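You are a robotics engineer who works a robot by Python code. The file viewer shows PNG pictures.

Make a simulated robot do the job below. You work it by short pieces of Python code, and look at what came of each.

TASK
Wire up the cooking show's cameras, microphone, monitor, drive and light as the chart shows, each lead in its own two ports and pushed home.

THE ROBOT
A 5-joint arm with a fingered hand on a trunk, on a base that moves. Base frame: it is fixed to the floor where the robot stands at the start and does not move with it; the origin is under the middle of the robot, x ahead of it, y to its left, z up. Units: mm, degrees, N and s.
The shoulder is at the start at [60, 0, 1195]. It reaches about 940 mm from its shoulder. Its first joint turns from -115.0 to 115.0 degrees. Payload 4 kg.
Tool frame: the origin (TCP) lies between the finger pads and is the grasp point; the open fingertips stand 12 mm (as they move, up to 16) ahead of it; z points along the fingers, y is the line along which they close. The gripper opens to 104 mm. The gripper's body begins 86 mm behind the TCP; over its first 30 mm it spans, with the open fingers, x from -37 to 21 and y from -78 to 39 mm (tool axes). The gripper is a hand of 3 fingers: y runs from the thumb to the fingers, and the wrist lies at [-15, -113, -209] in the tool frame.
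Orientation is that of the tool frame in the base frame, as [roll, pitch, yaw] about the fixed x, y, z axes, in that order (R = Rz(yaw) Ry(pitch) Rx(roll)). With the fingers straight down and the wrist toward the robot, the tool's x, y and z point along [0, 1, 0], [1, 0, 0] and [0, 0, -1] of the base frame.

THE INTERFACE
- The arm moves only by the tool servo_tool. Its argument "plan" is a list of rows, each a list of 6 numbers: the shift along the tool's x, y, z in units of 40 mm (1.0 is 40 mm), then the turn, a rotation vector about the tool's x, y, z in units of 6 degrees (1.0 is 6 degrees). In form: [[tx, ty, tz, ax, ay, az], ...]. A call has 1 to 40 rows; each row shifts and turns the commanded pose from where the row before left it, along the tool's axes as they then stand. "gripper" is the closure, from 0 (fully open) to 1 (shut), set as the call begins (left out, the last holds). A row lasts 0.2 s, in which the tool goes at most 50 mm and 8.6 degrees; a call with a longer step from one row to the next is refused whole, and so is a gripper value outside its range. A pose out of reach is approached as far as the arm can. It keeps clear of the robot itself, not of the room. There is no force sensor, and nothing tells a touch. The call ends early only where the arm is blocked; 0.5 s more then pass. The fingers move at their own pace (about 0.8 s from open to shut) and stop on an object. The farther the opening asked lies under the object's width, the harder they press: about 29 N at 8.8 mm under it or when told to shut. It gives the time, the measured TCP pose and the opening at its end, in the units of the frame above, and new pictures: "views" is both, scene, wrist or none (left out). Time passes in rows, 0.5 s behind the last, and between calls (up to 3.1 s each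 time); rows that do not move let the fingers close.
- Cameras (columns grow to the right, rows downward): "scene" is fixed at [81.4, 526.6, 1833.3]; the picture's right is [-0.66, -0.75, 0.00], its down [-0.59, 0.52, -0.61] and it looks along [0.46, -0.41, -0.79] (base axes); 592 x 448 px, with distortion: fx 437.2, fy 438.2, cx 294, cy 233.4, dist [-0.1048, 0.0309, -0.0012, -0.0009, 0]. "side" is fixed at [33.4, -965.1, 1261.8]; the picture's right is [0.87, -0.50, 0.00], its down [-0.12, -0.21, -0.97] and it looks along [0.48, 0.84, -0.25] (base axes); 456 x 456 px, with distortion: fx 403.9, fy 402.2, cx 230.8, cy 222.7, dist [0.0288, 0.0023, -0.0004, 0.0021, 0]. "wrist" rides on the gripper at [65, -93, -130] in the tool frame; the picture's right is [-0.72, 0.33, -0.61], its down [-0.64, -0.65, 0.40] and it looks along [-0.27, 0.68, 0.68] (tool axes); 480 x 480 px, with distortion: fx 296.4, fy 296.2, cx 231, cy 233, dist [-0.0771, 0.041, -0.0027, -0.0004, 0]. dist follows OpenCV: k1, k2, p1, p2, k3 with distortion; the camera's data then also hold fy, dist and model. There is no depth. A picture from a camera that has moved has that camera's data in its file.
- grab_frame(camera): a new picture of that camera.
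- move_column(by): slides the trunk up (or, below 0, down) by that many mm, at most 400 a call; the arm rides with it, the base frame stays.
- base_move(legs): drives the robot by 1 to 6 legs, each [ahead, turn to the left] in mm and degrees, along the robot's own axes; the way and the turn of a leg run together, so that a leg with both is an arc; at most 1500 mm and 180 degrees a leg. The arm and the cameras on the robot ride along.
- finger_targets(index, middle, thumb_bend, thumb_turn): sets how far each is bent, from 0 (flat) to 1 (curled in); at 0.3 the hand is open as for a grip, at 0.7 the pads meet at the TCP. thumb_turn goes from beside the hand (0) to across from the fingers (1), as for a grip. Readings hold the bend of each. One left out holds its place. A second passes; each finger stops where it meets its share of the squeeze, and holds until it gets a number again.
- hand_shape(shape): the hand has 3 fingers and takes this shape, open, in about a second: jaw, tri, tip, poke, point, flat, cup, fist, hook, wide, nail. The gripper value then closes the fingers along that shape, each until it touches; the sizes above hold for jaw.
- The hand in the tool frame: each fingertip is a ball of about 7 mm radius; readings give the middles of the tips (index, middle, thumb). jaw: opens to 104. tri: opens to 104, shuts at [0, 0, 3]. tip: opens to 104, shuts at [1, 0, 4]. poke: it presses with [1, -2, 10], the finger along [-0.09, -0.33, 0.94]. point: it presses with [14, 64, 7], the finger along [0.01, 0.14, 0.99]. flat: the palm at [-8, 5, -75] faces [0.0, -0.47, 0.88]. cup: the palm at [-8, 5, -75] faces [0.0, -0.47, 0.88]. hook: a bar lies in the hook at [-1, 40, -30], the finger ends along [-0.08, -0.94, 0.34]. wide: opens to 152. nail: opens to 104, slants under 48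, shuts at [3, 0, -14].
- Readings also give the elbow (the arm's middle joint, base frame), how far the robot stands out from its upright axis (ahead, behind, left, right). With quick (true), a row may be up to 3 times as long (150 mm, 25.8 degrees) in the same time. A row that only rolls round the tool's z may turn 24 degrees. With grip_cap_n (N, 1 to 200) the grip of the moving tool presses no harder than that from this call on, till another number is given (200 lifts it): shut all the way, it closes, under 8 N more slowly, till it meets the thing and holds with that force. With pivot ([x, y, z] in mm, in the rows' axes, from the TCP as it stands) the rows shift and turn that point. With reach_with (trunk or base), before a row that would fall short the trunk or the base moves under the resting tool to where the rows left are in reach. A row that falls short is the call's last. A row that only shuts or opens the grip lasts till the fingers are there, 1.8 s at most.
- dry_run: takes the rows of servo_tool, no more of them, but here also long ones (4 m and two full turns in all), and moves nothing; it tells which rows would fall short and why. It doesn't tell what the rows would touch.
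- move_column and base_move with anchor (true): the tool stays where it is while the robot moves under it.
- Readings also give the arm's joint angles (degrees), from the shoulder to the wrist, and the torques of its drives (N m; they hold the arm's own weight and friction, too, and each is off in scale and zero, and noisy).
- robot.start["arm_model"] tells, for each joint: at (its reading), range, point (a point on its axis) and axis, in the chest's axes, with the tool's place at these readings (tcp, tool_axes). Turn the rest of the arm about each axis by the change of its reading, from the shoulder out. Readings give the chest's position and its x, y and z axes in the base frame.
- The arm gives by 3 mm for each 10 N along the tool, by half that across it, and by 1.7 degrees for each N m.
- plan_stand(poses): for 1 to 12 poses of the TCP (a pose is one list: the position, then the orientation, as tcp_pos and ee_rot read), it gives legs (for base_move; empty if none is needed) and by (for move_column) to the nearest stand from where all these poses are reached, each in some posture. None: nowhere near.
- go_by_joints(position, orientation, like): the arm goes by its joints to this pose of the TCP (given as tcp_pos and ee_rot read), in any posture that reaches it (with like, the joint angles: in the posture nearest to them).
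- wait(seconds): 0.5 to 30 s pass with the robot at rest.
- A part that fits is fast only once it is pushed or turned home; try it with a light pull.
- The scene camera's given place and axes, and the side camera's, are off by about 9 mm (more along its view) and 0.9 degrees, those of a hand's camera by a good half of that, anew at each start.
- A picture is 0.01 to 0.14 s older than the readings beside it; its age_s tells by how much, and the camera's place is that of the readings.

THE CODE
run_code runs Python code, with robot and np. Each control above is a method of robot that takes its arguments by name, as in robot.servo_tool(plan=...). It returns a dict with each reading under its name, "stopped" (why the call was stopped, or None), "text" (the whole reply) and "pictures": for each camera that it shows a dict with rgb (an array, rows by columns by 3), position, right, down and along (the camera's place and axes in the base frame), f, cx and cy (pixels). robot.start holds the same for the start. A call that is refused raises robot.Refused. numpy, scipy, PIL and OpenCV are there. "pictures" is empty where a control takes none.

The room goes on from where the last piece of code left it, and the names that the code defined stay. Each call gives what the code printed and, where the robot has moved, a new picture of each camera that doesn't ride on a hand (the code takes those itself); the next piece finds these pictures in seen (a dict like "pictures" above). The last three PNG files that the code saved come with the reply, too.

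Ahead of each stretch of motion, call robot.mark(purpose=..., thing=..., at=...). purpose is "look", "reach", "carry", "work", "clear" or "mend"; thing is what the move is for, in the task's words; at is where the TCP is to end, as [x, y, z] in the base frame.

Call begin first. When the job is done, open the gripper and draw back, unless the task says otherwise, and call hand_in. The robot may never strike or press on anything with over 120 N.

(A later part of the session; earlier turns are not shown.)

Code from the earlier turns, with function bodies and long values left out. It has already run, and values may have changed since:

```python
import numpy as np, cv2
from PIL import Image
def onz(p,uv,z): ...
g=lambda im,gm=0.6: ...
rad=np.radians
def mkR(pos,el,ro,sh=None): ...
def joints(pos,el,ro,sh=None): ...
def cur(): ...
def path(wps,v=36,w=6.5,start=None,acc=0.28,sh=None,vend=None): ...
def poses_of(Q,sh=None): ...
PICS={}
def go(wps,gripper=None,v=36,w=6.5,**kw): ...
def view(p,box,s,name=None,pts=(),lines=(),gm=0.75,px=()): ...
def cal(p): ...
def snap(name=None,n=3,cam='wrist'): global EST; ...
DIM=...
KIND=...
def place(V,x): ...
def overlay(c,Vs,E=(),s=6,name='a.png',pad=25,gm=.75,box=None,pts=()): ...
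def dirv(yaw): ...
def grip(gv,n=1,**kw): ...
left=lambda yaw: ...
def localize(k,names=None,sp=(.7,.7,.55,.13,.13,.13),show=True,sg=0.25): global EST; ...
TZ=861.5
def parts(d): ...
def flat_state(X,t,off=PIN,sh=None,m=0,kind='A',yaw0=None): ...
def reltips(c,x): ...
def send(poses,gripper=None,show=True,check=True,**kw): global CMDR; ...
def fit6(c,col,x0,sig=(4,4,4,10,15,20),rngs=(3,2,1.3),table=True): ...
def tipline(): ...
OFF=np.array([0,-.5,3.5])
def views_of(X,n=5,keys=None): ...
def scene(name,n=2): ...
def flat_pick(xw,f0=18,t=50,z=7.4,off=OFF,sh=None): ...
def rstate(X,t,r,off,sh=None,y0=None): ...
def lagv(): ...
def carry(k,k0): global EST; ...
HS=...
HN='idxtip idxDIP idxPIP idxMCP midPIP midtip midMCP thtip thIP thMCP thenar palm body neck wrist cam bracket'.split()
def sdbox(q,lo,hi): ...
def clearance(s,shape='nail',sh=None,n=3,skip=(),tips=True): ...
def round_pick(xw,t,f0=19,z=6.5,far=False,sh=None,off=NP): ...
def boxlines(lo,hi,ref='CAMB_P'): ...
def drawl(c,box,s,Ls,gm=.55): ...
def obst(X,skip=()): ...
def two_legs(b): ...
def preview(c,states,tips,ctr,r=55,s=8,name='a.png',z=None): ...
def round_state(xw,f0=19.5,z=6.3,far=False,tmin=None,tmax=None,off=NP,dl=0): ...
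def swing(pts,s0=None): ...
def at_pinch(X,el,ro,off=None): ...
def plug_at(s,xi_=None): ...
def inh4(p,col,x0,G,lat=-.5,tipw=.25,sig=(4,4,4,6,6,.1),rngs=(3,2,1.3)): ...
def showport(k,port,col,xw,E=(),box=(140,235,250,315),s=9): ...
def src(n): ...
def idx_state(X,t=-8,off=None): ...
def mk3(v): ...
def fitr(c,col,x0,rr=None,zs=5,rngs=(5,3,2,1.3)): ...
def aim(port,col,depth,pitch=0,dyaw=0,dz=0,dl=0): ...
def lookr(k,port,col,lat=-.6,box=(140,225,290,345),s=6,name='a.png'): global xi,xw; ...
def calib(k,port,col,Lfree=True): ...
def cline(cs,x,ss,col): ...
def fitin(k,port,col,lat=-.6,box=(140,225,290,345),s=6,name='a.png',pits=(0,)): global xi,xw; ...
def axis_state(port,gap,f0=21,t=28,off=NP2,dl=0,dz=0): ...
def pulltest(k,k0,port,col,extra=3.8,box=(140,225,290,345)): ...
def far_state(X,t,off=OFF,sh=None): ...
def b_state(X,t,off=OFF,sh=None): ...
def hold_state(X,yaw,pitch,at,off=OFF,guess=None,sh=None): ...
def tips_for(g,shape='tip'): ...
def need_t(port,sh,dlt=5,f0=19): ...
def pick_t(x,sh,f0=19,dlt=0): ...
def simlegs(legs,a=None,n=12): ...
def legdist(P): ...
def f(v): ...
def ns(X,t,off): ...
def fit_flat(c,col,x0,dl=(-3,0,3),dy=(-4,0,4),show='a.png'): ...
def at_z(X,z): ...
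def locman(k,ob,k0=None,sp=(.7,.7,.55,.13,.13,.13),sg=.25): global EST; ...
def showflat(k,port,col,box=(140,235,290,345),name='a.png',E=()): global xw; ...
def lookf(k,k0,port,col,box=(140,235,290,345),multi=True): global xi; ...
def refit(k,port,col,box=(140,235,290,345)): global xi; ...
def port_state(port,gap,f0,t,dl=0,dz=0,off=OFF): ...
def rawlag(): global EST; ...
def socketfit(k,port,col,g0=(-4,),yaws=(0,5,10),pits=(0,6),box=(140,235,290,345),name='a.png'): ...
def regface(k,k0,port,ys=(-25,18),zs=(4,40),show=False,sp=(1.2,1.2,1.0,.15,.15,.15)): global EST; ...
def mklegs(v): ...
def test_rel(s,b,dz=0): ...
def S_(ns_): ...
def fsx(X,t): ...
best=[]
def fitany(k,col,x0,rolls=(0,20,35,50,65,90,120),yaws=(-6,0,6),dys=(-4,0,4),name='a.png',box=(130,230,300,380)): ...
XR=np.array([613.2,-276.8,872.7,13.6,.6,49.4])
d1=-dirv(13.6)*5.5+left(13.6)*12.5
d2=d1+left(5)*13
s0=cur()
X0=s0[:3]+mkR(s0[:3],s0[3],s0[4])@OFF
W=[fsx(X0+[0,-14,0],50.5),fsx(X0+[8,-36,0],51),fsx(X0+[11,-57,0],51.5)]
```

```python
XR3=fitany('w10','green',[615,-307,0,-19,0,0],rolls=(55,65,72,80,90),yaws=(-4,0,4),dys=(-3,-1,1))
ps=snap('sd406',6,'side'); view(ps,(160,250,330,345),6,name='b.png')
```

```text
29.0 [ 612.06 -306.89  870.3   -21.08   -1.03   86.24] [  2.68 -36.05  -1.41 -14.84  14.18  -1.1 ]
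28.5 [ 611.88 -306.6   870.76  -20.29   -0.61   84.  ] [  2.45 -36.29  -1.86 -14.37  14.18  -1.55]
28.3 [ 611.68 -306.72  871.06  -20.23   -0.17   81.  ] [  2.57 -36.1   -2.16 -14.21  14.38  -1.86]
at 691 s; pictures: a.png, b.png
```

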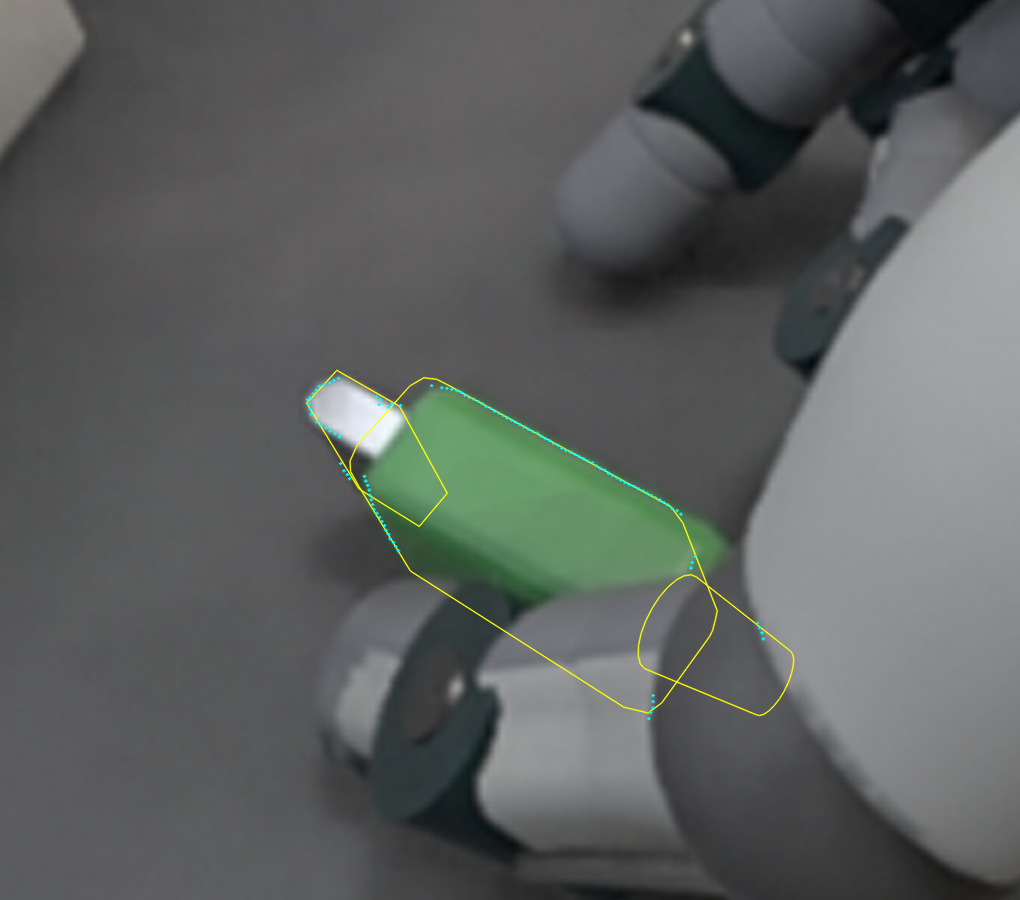

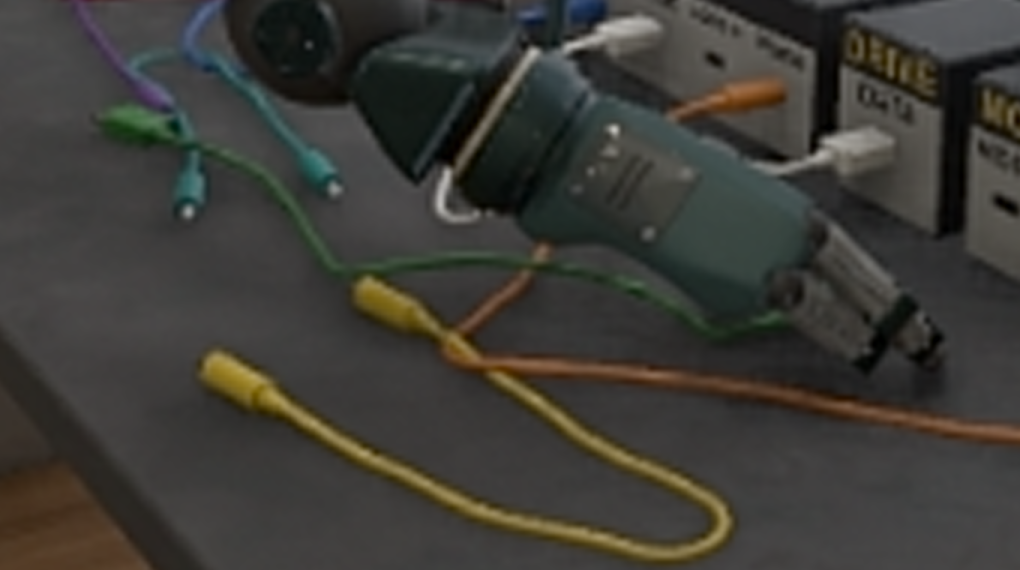

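```python
s0=cur(); X0=s0[:3]+mkR(s0[:3],s0[3],s0[4])@OFF
W=[fsx(X0+[0,10,1],51.5),fsx(X0+[-1,14,21],51.5)]
robot.mark(purpose='mend',thing='green lead',at=[float(v) for v in W[-1][:3]])
go(W,v=10)
p=snap('w11',3); localize('w11')
XR4=fitany('w11','green',[614,-302,0,-14,0,0],rolls=(45,55,65,75,88),yaws=(-6,0,6),dys=(-4,0,4),box=(130,250,300,400))
```

```text
t=692.5 n=7 tcp=[ 597.8 -301.5  892.4] err=[-1.17 -0.34 -0.07] rot=[ 0.07  0.2  -0.02] w=37.6 tips=[-0.5, 26.3, 3.5],[-0.2, -26.9, 3.4] q=[-33.4, 91.4, 0.0, 60.8, 0.0, -32.2, 64.3] tq=[-0.38, -23.23, 0.11, -5.35, 0.01, -0.91, 0.05]
loc w11 [ 0.49 -0.06  0.17 -0.02 -0.01  0.05] ['MON_V', 'MON_P', 'HUB_A', 'HUB_B', 'HUB_C', 'HUB_D', 'LIGHT'] max px 0.07
7.5 [ 615.15 -307.4   869.08  -21.89   -2.34   16.54] [ -5.78 -25.31  20.88 -24.53  24.48  21.21]
6.9 [ 611.21 -300.07  871.3   -16.94   -2.41  101.4 ] [ -2.05 -30.59  18.66 -16.42  20.63  18.99]
6.8 [ 612.25 -302.74  871.46  -18.09   -1.55  106.63] [ -3.25 -28.41  18.49 -18.65  22.51  18.83]
at 693 s; pictures: scene, side, a.png
```

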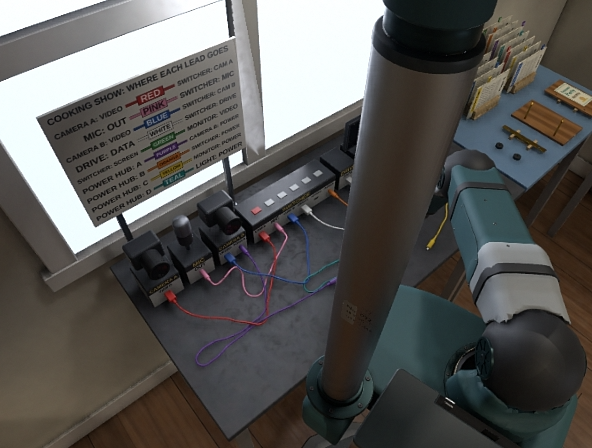

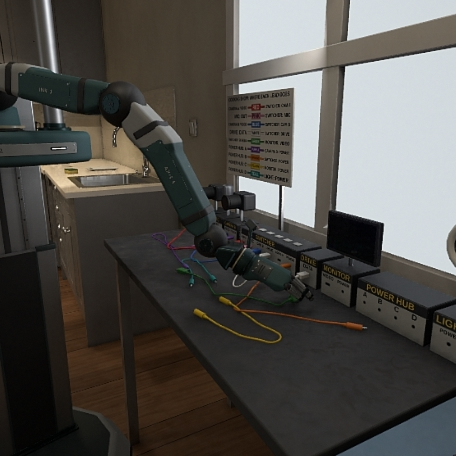

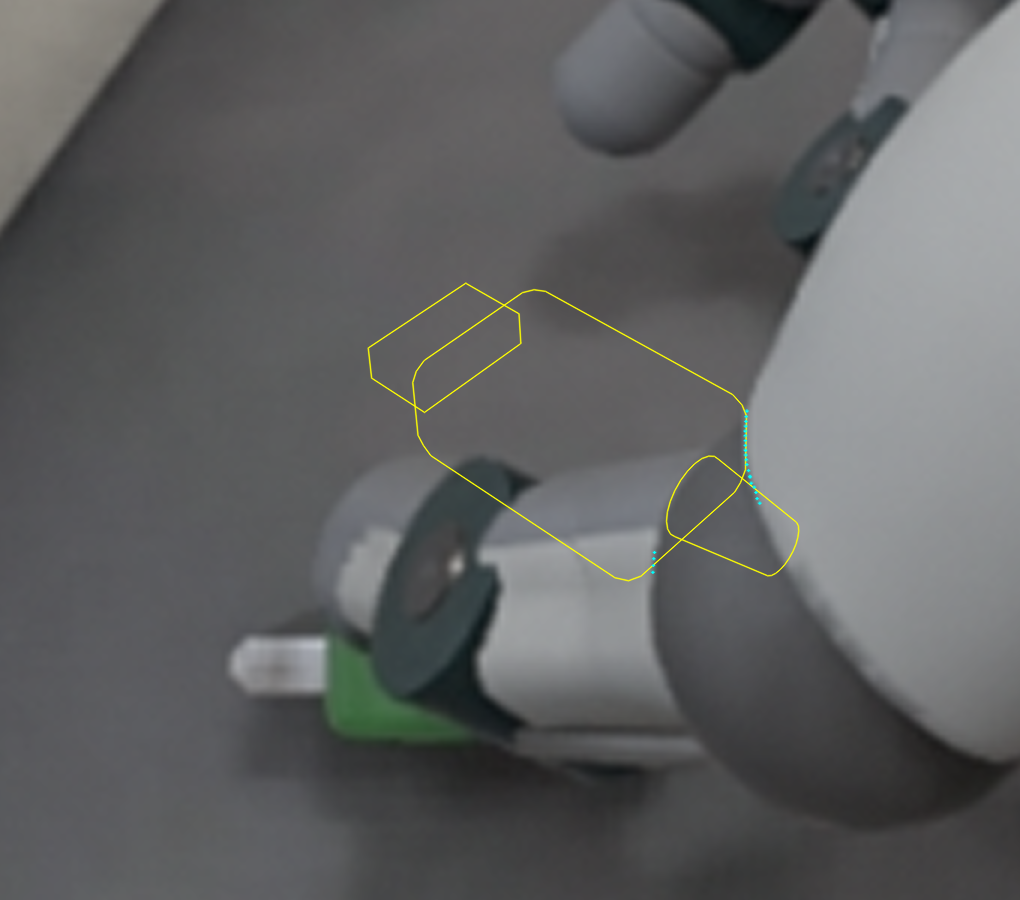

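```python
c=cal(PICS['w11']); X_=onz(c,(130+327/6,250+665/6),TZ+15); print(X_)
XR4=fitany('w11','green',[X_[0],X_[1]-5,0,13,0,0],rolls=(45,55,65),yaws=(-4,0,4),dys=(-3,0,3),box=(130,270,300,420))
Image.fromarray(g(PICS['w11']['rgb'])).resize((960,960),Image.LANCZOS).save('b.png')
ps=snap('sd407',8,'side'); view(ps,(160,250,330,345),6,name='c.png',gm=.6)
```

```text
[ 612.46 -270.45  876.5 ]
24.9 [ 613.28 -272.41  871.44    9.68    0.06   68.08] [-22.22 -53.34  18.52 -12.12  -1.11  18.86]
23.9 [ 613.29 -272.85  871.55   13.22   -0.53   66.23] [-25.38 -51.44  18.41 -12.08   0.07  18.75]
23.9 [ 613.32 -272.86  871.52   13.22   -0.49   66.23] [-25.41 -51.43  18.44 -12.11   0.08  18.78]
at 693 s; pictures: a.png, b.png, c.png
```

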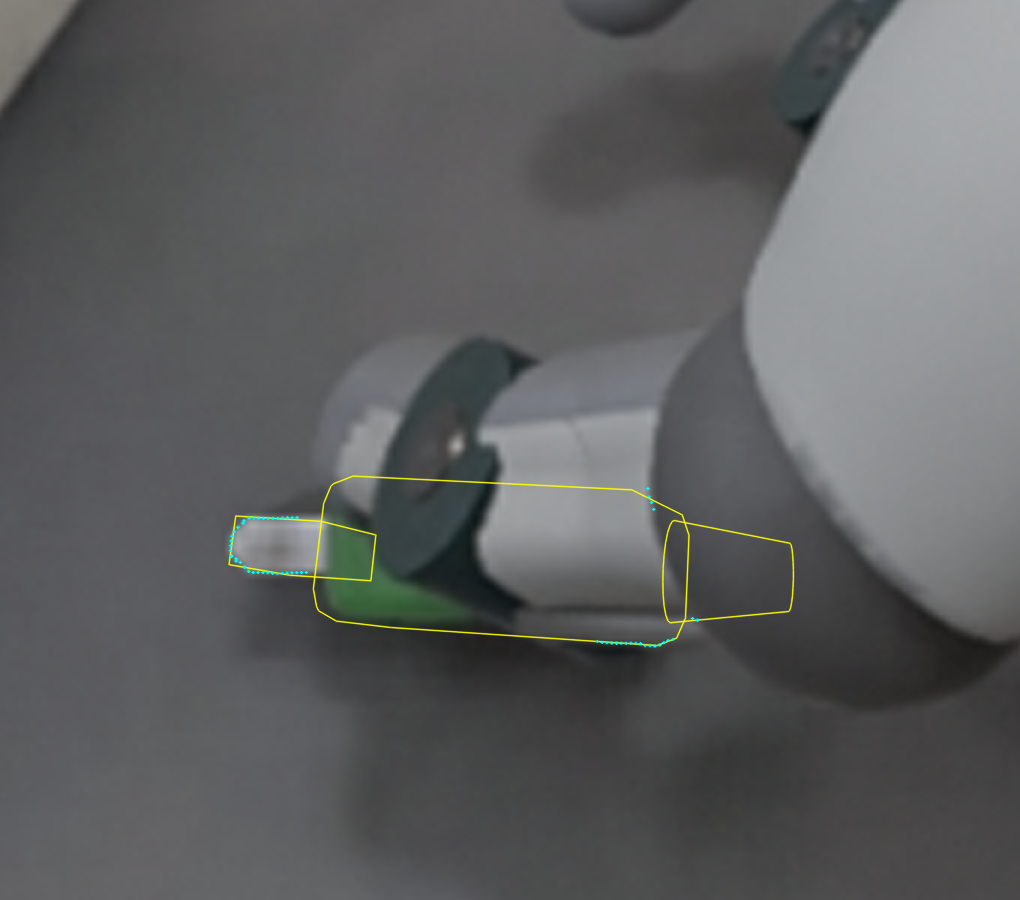

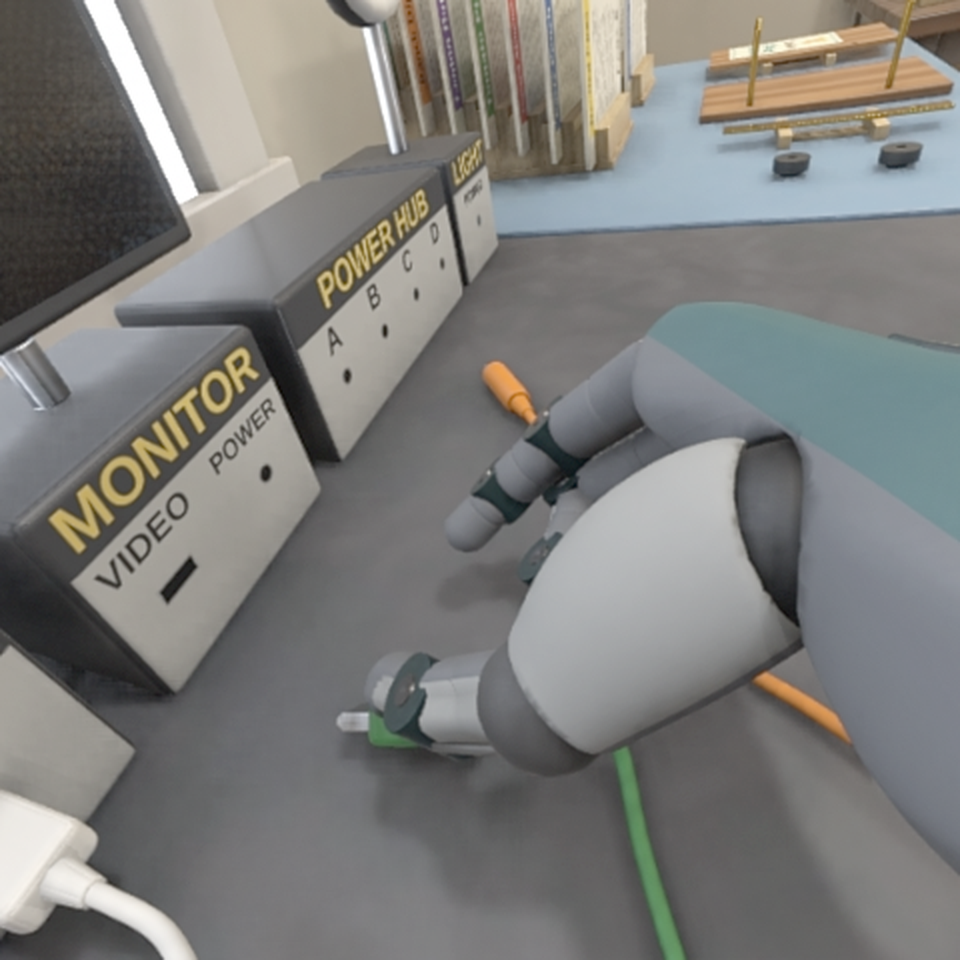

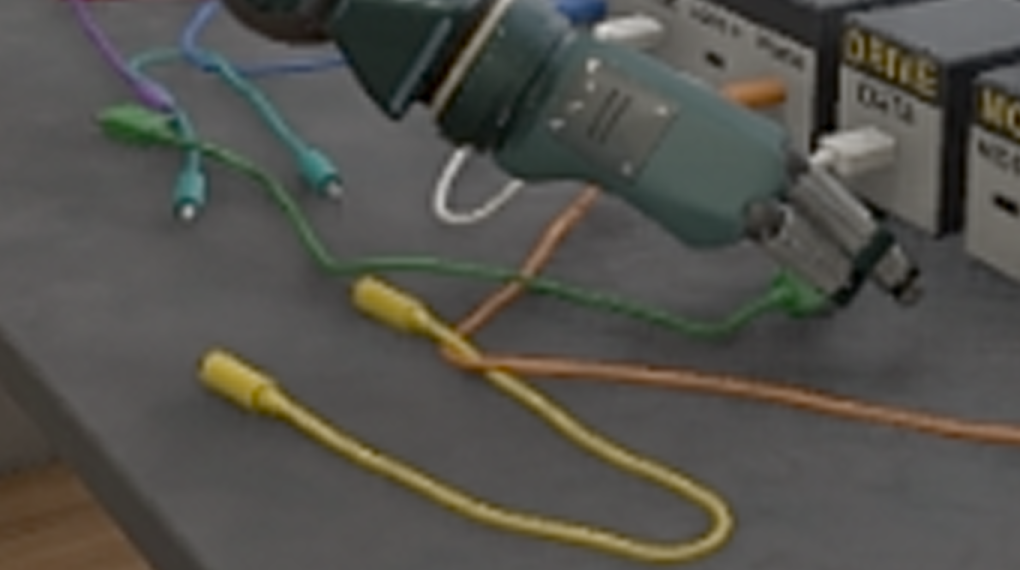

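```python
TH=np.array([0.1,-17.3,3.0])
def thumb_at(K_,psi,l,z,a=44,t=51.5): 
    X=np.r_[K_[:2],0]+a*dirv(psi)+l*left(psi); X[2]=TZ+z
    return flat_state(X,t,off=TH)[0]
K_=np.array([613.3,-274,0])-62*dirv(13)
s1=thumb_at(K_,13,9,29)
robot.mark(purpose='mend',thing='green lead',at=[float(v) for v in s1[:3]])
go([s1],gripper=.81,v=8)
p=snap('w12',3); localize('w12')
XR4=fitany('w12','green',[613,-274,0,13,0,0],rolls=(45,52,60),yaws=(-3,0,3),dys=(-2,0,2),box=(130,250,300,400))
```

```text
t=694.2 n=6 tcp=[ 589.7 -287.5  892.4] err=[-1.41 -0.95  0.11] rot=[ 0.19 -0.   -0.13] w=20.7 tips=[0.8, 15.9, 3.9],[0.1, -17.6, 2.9] q=[-33.8, 89.6, 0.0, 65.9, 0.0, -35.5, 64.5] tq=[-0.46, -22.97, 0.21, -5.38, -0.01, -0.9, 0.06]
loc w12 [ 0.8   0.14  0.13 -0.01 -0.01  0.07] ['MON_V', 'MON_P', 'HUB_A', 'HUB_B', 'HUB_C', 'HUB_D', 'LIGHT'] max px 0.07
38.0 [ 612.74 -271.05  872.38   16.15    1.84   61.11] [-27.06 -25.33  18.26 -18.45   7.07  18.46]
38.0 [ 612.72 -271.01  872.44   16.23    1.97   61.13] [-27.08 -25.33  18.2  -18.43   7.05  18.4 ]
37.9 [ 612.84 -271.21  872.08   16.19    1.15   60.85] [-27.13 -25.13  18.56 -18.49   7.26  18.76]
at 694 s; pictures: scene, side, a.png
```

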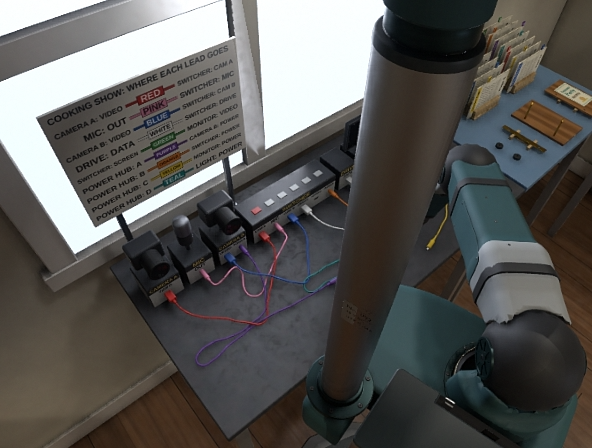

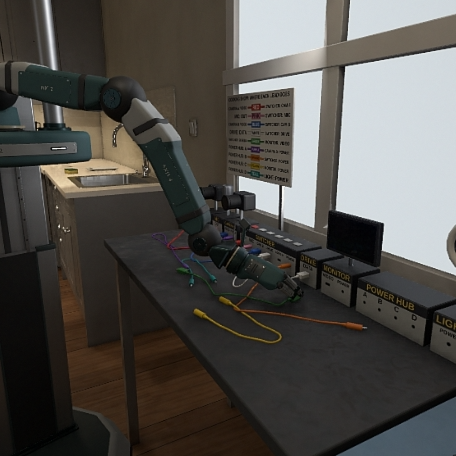

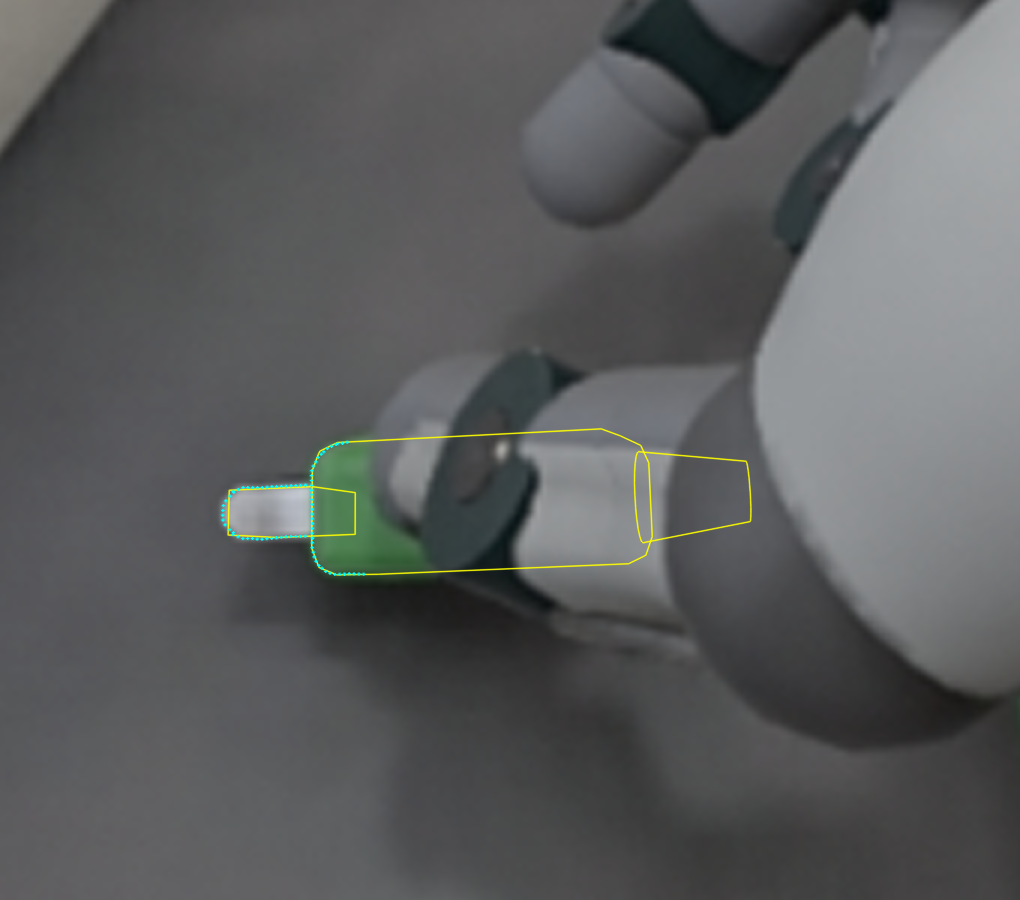

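```python
K_=np.array([612.8,-271.2,0])-62*dirv(16)
W=[thumb_at(K_,16,7.7,25),thumb_at(K_,16,14,22.3),thumb_at(K_,16,19.5,18.4),thumb_at(K_,16,21.5,14)]
robot.mark(purpose='mend',thing='green lead',at=[float(v) for v in W[-1][:3]])
go(W,v=4)
p=snap('w13',3); localize('w13')
XR5=fitany('w13','green',[611,-263,0,22,0,0],rolls=(0,10,25,45),yaws=(-8,-3,3),dys=(-5,-2,1),box=(130,230,300,380))
```

```text
t=696.4 n=10 tcp=[ 586.5 -271.5  878.1] err=[-0.61  1.29  0.81] rot=[ 0.13  0.1  -0.07] w=20.5 tips=[-0.1, 17.0, 3.4],[0.2, -18.3, 3.9] q=[-34.5, 91.1, 0.0, 66.5, 0.0, -37.6, 64.6] tq=[-0.52, -21.81, 0.35, -4.14, -0.02, -0.91, 0.08]
loc w13 [ 0.99 -0.39  0.27  0.05 -0.02  0.08] ['MON_V', 'MON_P', 'HUB_A', 'HUB_B', 'HUB_C', 'HUB_D', 'LIGHT'] max px 0.12
45.9 [ 612.23 -268.97  873.53   17.46    3.19   49.02] [-27.14 -12.63   1.83 -15.88  20.83   1.87]
45.9 [ 612.15 -268.87  873.68   17.58    3.33   49.08] [-27.12 -12.7    1.68 -15.79  20.74   1.72]
45.9 [ 612.15 -268.86  873.69   17.58    3.34   49.06] [-27.11 -12.71   1.67 -15.79  20.73   1.71]
at 696 s; pictures: scene, side, a.png
```

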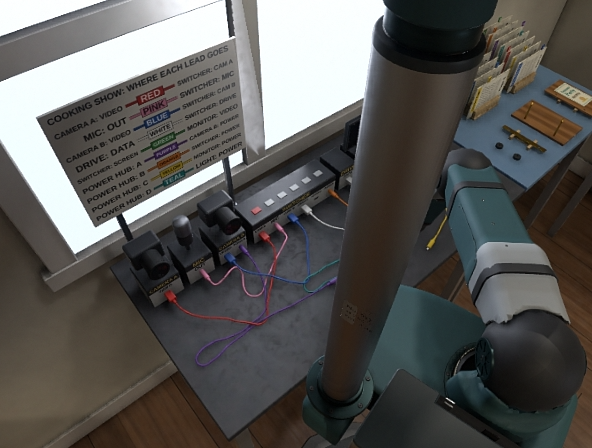

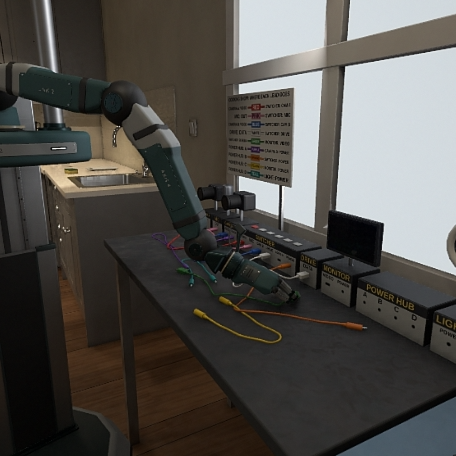

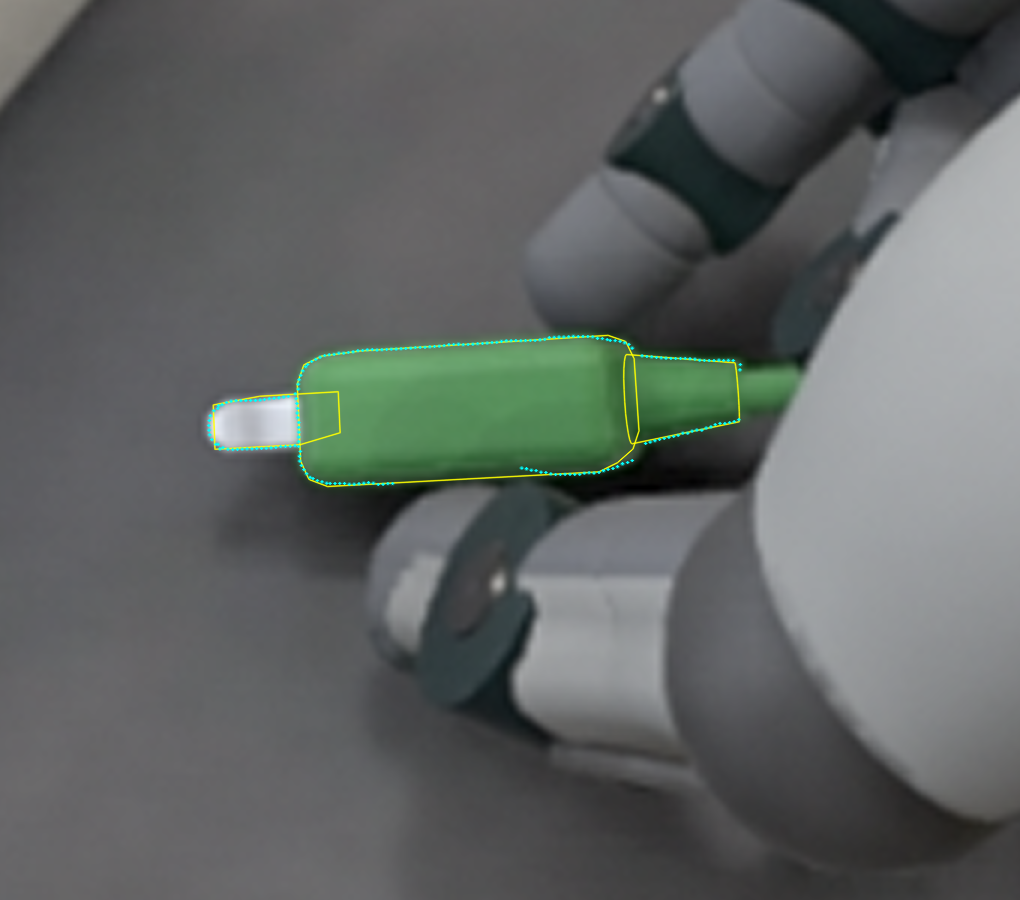

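```python
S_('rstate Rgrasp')
print(HS['tip'],HN)
def th_state(X,t,r):
    s,y=rstate(np.array(X,float),t,r,TH); R=mkR(s[:3],s[3],s[4]); 
    return s,y,s[:3]+R@np.array([.5,15,3.9])-[0,0,TZ]
for t in (35,42,50):
  for r in (14,-14):
    s,y,I=th_state([594,-265,TZ+17],t,r); print(t,r,round(y,1),I,clearance(s,'tip',n=2,tips=False),joints(s[:3],s[3],s[4]).round(0))
```

```text
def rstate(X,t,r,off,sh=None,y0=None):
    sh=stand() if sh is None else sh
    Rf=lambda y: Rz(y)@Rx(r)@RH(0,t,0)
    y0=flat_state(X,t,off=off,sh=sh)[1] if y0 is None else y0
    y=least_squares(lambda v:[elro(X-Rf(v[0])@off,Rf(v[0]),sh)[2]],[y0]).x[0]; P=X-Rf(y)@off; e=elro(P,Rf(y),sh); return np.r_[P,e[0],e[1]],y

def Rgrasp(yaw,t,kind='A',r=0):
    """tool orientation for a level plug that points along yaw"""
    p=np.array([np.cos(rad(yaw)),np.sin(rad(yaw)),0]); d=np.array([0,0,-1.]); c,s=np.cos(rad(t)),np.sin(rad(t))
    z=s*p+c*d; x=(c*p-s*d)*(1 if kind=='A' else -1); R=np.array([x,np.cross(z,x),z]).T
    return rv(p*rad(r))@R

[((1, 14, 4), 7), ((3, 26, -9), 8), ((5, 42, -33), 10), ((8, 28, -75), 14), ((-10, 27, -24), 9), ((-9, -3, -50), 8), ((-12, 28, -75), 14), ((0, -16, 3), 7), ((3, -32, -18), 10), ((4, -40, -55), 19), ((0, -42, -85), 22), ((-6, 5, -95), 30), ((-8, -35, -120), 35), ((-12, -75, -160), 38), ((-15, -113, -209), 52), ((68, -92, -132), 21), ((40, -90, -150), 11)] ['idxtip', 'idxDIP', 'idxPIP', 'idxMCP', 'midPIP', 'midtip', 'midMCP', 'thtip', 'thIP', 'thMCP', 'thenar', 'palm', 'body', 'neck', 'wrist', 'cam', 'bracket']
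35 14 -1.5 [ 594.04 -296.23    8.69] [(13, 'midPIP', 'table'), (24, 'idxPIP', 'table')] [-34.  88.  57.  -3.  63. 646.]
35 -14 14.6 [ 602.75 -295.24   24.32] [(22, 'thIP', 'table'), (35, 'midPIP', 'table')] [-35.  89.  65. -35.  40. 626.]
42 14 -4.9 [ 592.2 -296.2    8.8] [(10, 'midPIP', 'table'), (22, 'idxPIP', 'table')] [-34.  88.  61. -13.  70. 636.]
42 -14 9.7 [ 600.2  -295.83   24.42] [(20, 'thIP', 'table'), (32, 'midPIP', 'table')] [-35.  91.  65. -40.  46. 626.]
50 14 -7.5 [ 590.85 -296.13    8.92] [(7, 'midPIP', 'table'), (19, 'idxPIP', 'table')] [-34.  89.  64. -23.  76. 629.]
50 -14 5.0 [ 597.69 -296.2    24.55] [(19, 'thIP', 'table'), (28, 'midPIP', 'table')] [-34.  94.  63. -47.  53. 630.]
at 696 s; pictures: none, as the robot has not moved
```

```python
TH=np.array([0.1,-16.0,3.0])
def thumb_at(K_,psi,l,z,a=44,t=46,r=14): 
    X=np.r_[K_[:2],0]+a*dirv(psi)+l*left(psi); X[2]=TZ+z
    return rstate(X,t,r,TH)[0]
K_=np.array([612.6,-270.5,0])-62*dirv(16)
W=[thumb_at(K_,16,17,26,t=49,r=4),thumb_at(K_,16,4,31.5)]
robot.mark(purpose='mend',thing='green lead',at=[float(v) for v in W[-1][:3]])
Q=path(W,v=9,w=5)
send(poses_of(Q[:3])+[],show=False) if False else None
go(W,v=9,w=5)
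grip(.842,1,grip_cap_n=6)
p=snap('w14',3); localize('w14')
XR4=fitany('w14','green',[612.6,-271,0,16,0,0],rolls=(45,52,60),yaws=(-3,0,3),dys=(-2,0,2),box=(130,250,300,400))
```

```text
t=698.2 n=8 tcp=[ 589.5 -286.   891.1] err=[-0.62  1.26  0.02] rot=[-0.21 -0.07  0.07] w=20.5 tips=[-0.1, 17.0, 3.4],[0.2, -18.3, 3.9] q=[-33.8, 86.4, 0.0, 64.2, 0.0, -17.7, 73.1] tq=[-0.05, -23.96, 0.12, -5.53, -0.01, -0.75, 0.1]
t=698.8 tcp=[589.5, -286.2, 891.3] w=16.4 tips=[[1.5, 14.6, 4.4], [-8.8, -3.7, -48.1], [-0.2, -14.1, 2.8]] bend=[0.64, 0.93, 0.63, 1.0] tq=[-0.38, -23.28, 0.12, -5.51, -0.02, -0.88, 0.06]
loc w14 [ 0.19  0.26 -0.63  0.05  0.05  0.04] ['MON_V', 'MON_P', 'HUB_A', 'HUB_B', 'HUB_C', 'HUB_D', 'LIGHT'] max px 0.11
31.1 [ 612.28 -269.27  871.33   15.52   -1.83   51.02] [-27.31 -24.85  14.01 -19.     1.89  20.75]
31.1 [ 612.28 -269.27  871.33   15.5    -1.86   50.96] [-27.3  -24.85  14.01 -19.     1.88  20.75]
31.1 [ 612.28 -269.27  871.33   15.53   -1.83   50.98] [-27.32 -24.84  14.01 -19.     1.89  20.75]
at 699 s; pictures: scene, side, a.png
```

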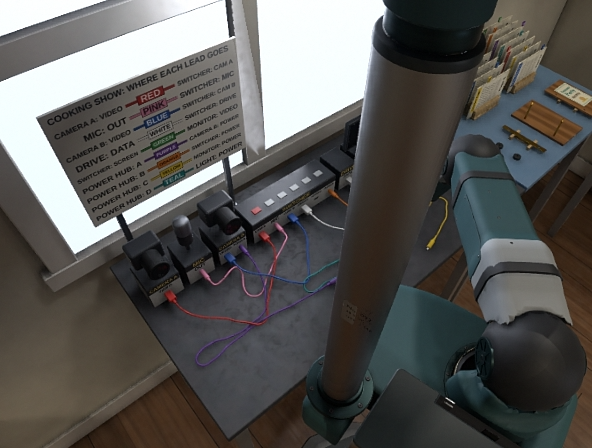

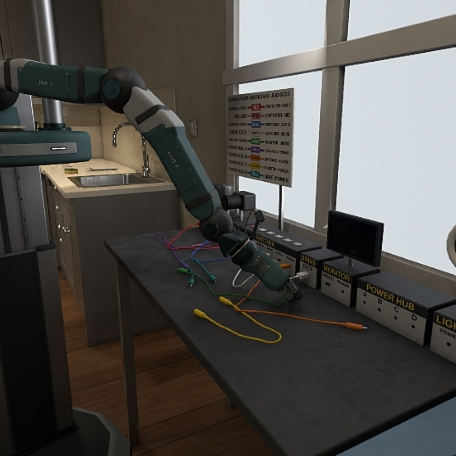

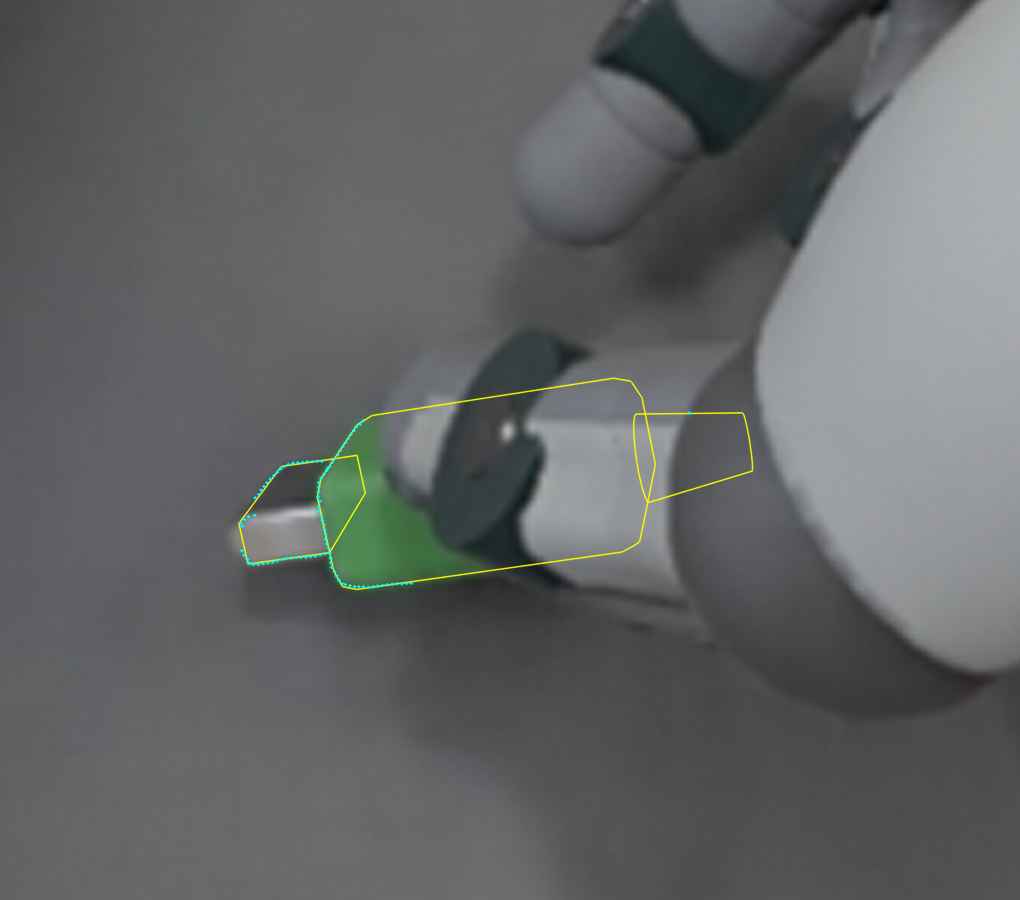

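```python
TH=np.array([-0.2,-14.1,2.8])
K_=np.array([612.3,-269.3,0])-62*dirv(15.5)
W=[thumb_at(K_,15.5,4,26.8),thumb_at(K_,15.5,9,24.9),thumb_at(K_,15.5,12.5,22),thumb_at(K_,15.5,12,19),thumb_at(K_,15.5,9.5,17.2)]
robot.mark(purpose='mend',thing='green lead',at=[float(v) for v in W[-1][:3]])
go(W,v=4)
p=snap('w15',3); localize('w15')
XR5=fitany('w15','green',[612,-270,0,14,0,0],rolls=(0,10,25,45),yaws=(-8,-3,3),dys=(-4,-1,2),box=(130,230,300,380))
```

```text
t=701.1 n=9 tcp=[ 588.9 -278.7  878.5] err=[-0.1   0.15  1.18] rot=[ 0.26 -0.03 -0.23] w=17.9 tips=[1.3, 14.5, 3.8],[0.4, -17.4, 2.7] q=[-34.2, 87.9, 0.0, 63.2, 0.0, -17.9, 73.3] tq=[-0.47, -21.88, 0.21, -5.19, -0.01, -0.52, 0.02]
loc w15 [ 0.04 -0.53 -0.35 -0.03  0.03  0.04] ['MON_V', 'MON_P', 'HUB_A', 'HUB_B', 'HUB_C', 'HUB_D', 'LIGHT'] max px 0.12
33.8 [ 613.36 -271.25  871.28   12.09   -1.33   41.18] [-25.9  -16.93   1.   -17.45  12.82   8.93]
33.8 [ 613.4  -271.24  871.18   11.92   -1.87   41.26] [-25.88 -17.01   1.09 -17.52  12.77   9.02]
33.7 [ 613.48 -271.29  871.07   12.11   -1.81   41.63] [-26.   -16.85   1.2  -17.54  12.9    9.14]
at 701 s; pictures: scene, side, a.png
```

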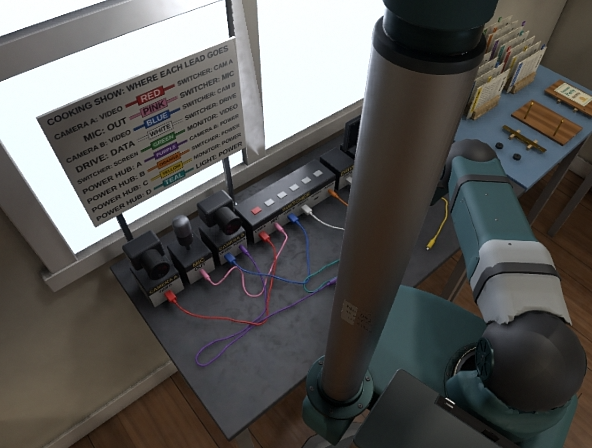

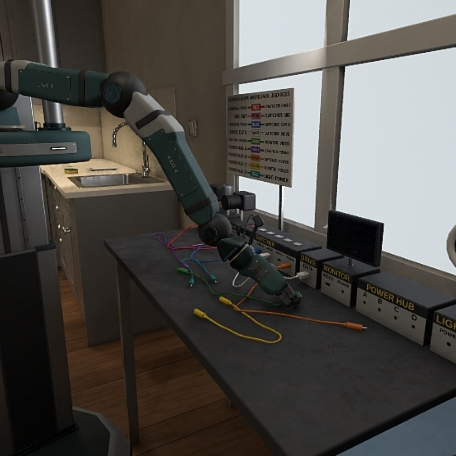

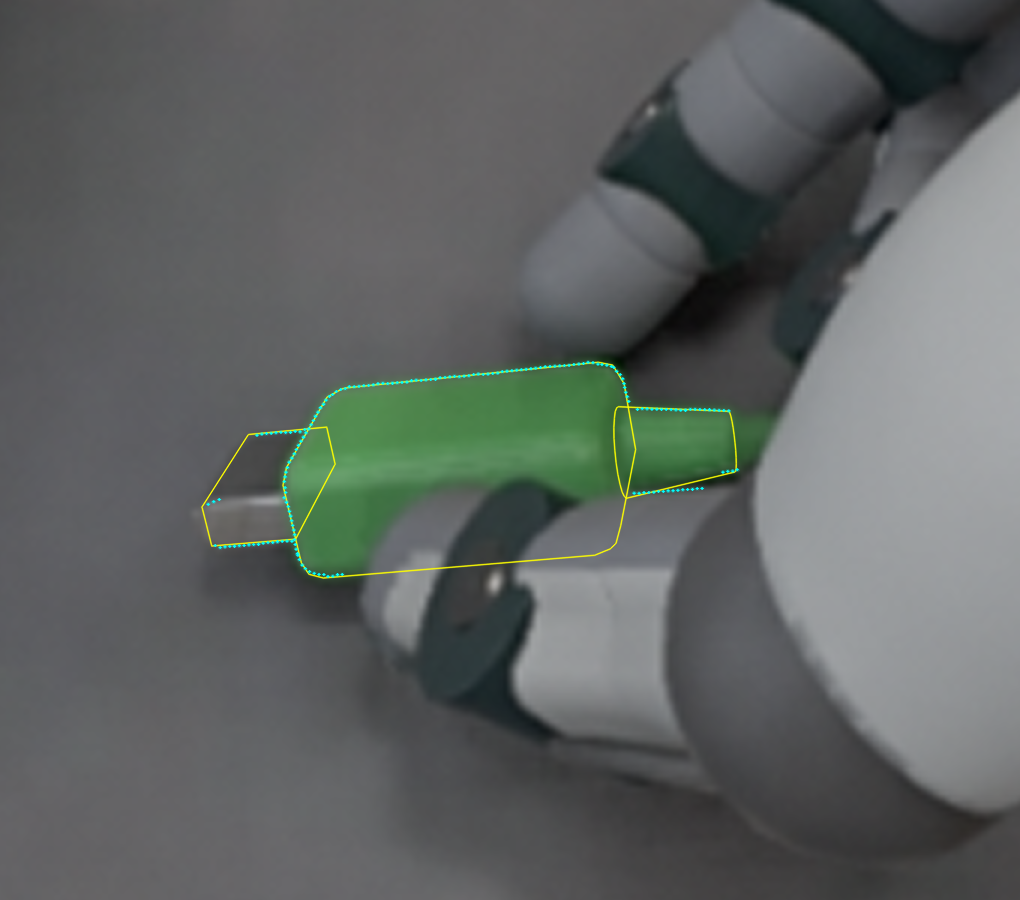

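```python
XR5=np.array([613.4,-271.2,871.2,12,-1.8,41.2])
def mid_at(l,z,r,t=46,a=-21.7,x=XR5):
    X=x[:3]+a*dirv(x[3])+l*left(x[3]); X[2]=TZ+z
    return rstate(X,t,r,OFF)[0]
s1=mid_at(2.6,11.0,12.5)
print(s1-cur())
go([s1],v=2.5)
p=snap('w16',3); localize('w16')
XR6=fitany('w16','green',[612,-268,0,10,0,0],rolls=(0,12,25,40),yaws=(-8,-3,3),dys=(-3,0,3),box=(130,230,300,380))
```

```text
[-0.45  5.3  -2.71 -1.06 -1.79]
t=702.9 n=6 tcp=[ 587.8 -274.1  875.8] err=[-1.24 -0.14  1.03] rot=[-0.06 -0.18 -0.17] w=17.2 tips=[-0.3, 17.0, 3.8],[-1.2, -16.6, 3.3] q=[-34.4, 88.0, 0.0, 64.5, 0.0, -20.4, 71.7] tq=[-0.33, -21.36, 0.31, -4.5, 0.0, -0.34, 0.03]
loc w16 [-0.39  0.19 -0.84  0.06  0.06 -0.01] ['MON_V', 'MON_P', 'HUB_A', 'HUB_B', 'HUB_C', 'HUB_D', 'LIGHT'] max px 0.09
31.9 [ 611.6  -268.16  871.     10.82    0.38   29.44] [-26.21 -17.78  -2.31 -18.16  14.1    4.69]
31.9 [ 611.58 -268.14  871.06   10.81    0.41   29.42] [-26.2  -17.81  -2.38 -18.15  14.07   4.63]
31.9 [ 611.59 -268.15  871.04   10.79    0.37   29.4 ] [-26.19 -17.81  -2.36 -18.16  14.07   4.65]
at 703 s; pictures: scene, side, a.png
```

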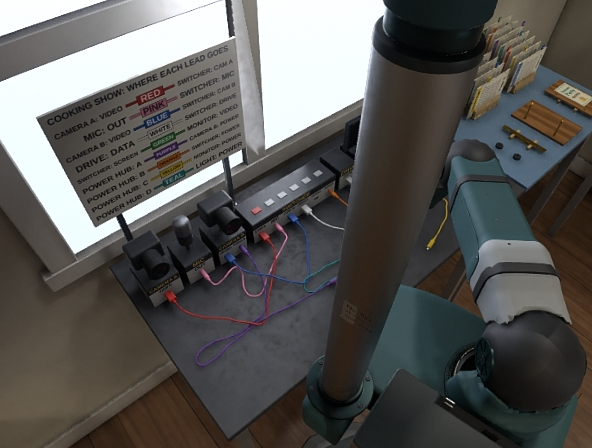

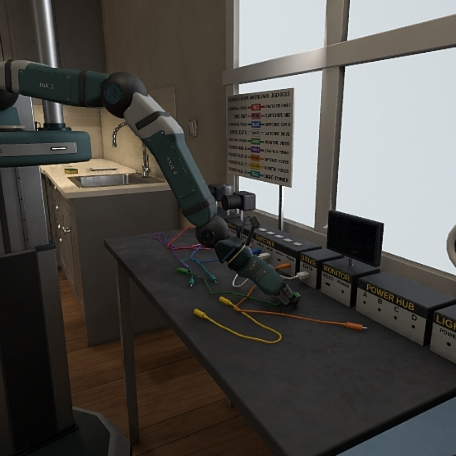

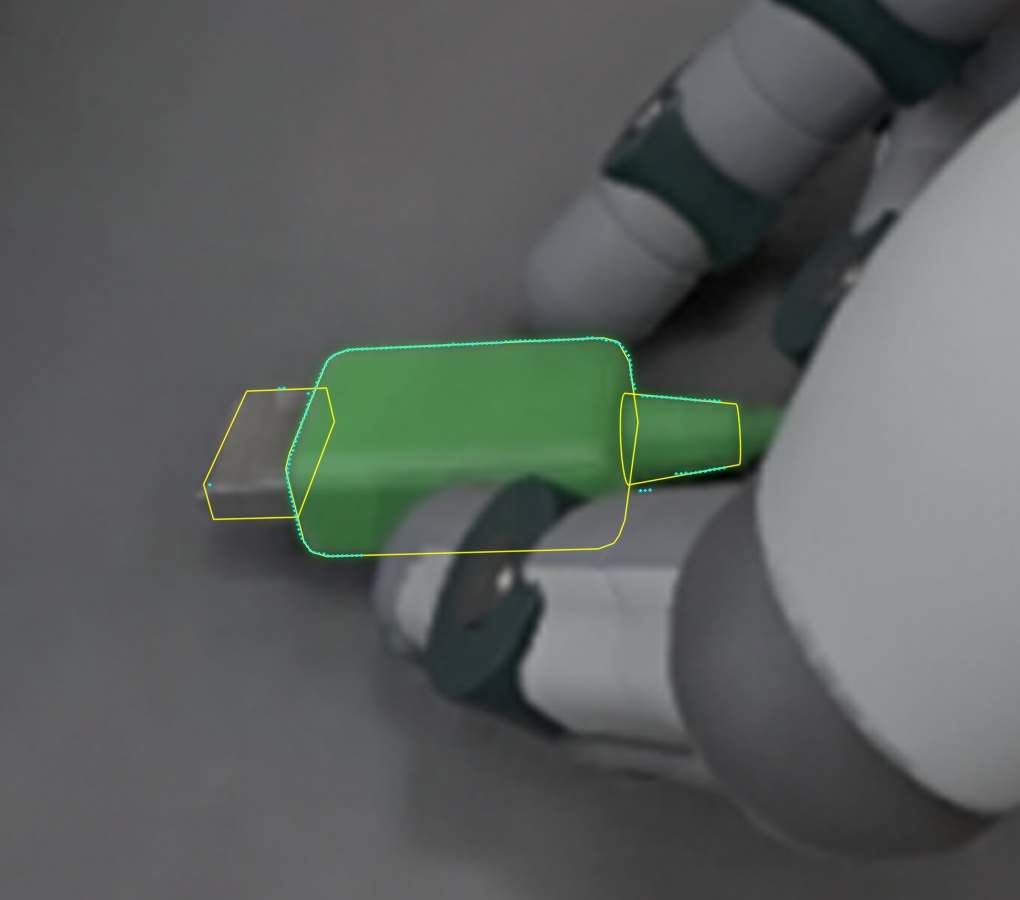

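```python
XR6=np.array([611.6,-268.15,871.0,10.8,.4,29.4])
s1=mid_at(1.2,7.0,0,t=46,a=-21.5,x=XR6)
print(s1-cur())
go([s1],v=2.5,w=3)
p=snap('w17',3); localize('w17')
XR7=fitany('w17','green',[611,-265,0,10,0,0],rolls=(0,8,16),yaws=(-8,-3,3),dys=(-3,0,3),box=(130,230,300,380))
print(tipline())
```

```text
[ -0.32   2.81  -4.23  -8.49 -11.79]
t=705.3 n=9 tcp=[ 587.8 -270.5  871.6] err=[0.04 1.1  0.67] rot=[-0.2  -0.11 -0.08] w=16.4 tips=[-0.3, 15.1, 3.9],[0.7, -16.2, 2.9] q=[-34.5, 90.4, 0.0, 65.4, 0.0, -32.1, 59.8] tq=[-0.32, -19.87, 0.22, -4.06, -0.01, -0.24, -0.07]
loc w17 [ 0.27 -1.19  0.08  0.09 -0.01  0.02] ['MON_V', 'MON_P', 'HUB_A', 'HUB_B', 'HUB_C', 'HUB_D', 'LIGHT'] max px 0.12
34.1 [ 610.42 -267.06  868.85   10.02   -2.42    8.99] [-22.52 -15.75  -0.33 -18.37  15.28   1.08]
34.1 [ 610.45 -267.1   868.81    9.95   -2.51    9.23] [-22.51 -15.73  -0.29 -18.41  15.3    1.12]
34.1 [ 610.45 -267.1   868.8     9.99   -2.45    8.97] [-22.53 -15.71  -0.28 -18.4   15.31   1.13]
(np.float64(3.8549399384275134), np.float64(2.570502255692526), np.float64(31.331932592803785))
at 706 s; pictures: scene, side, a.png
```

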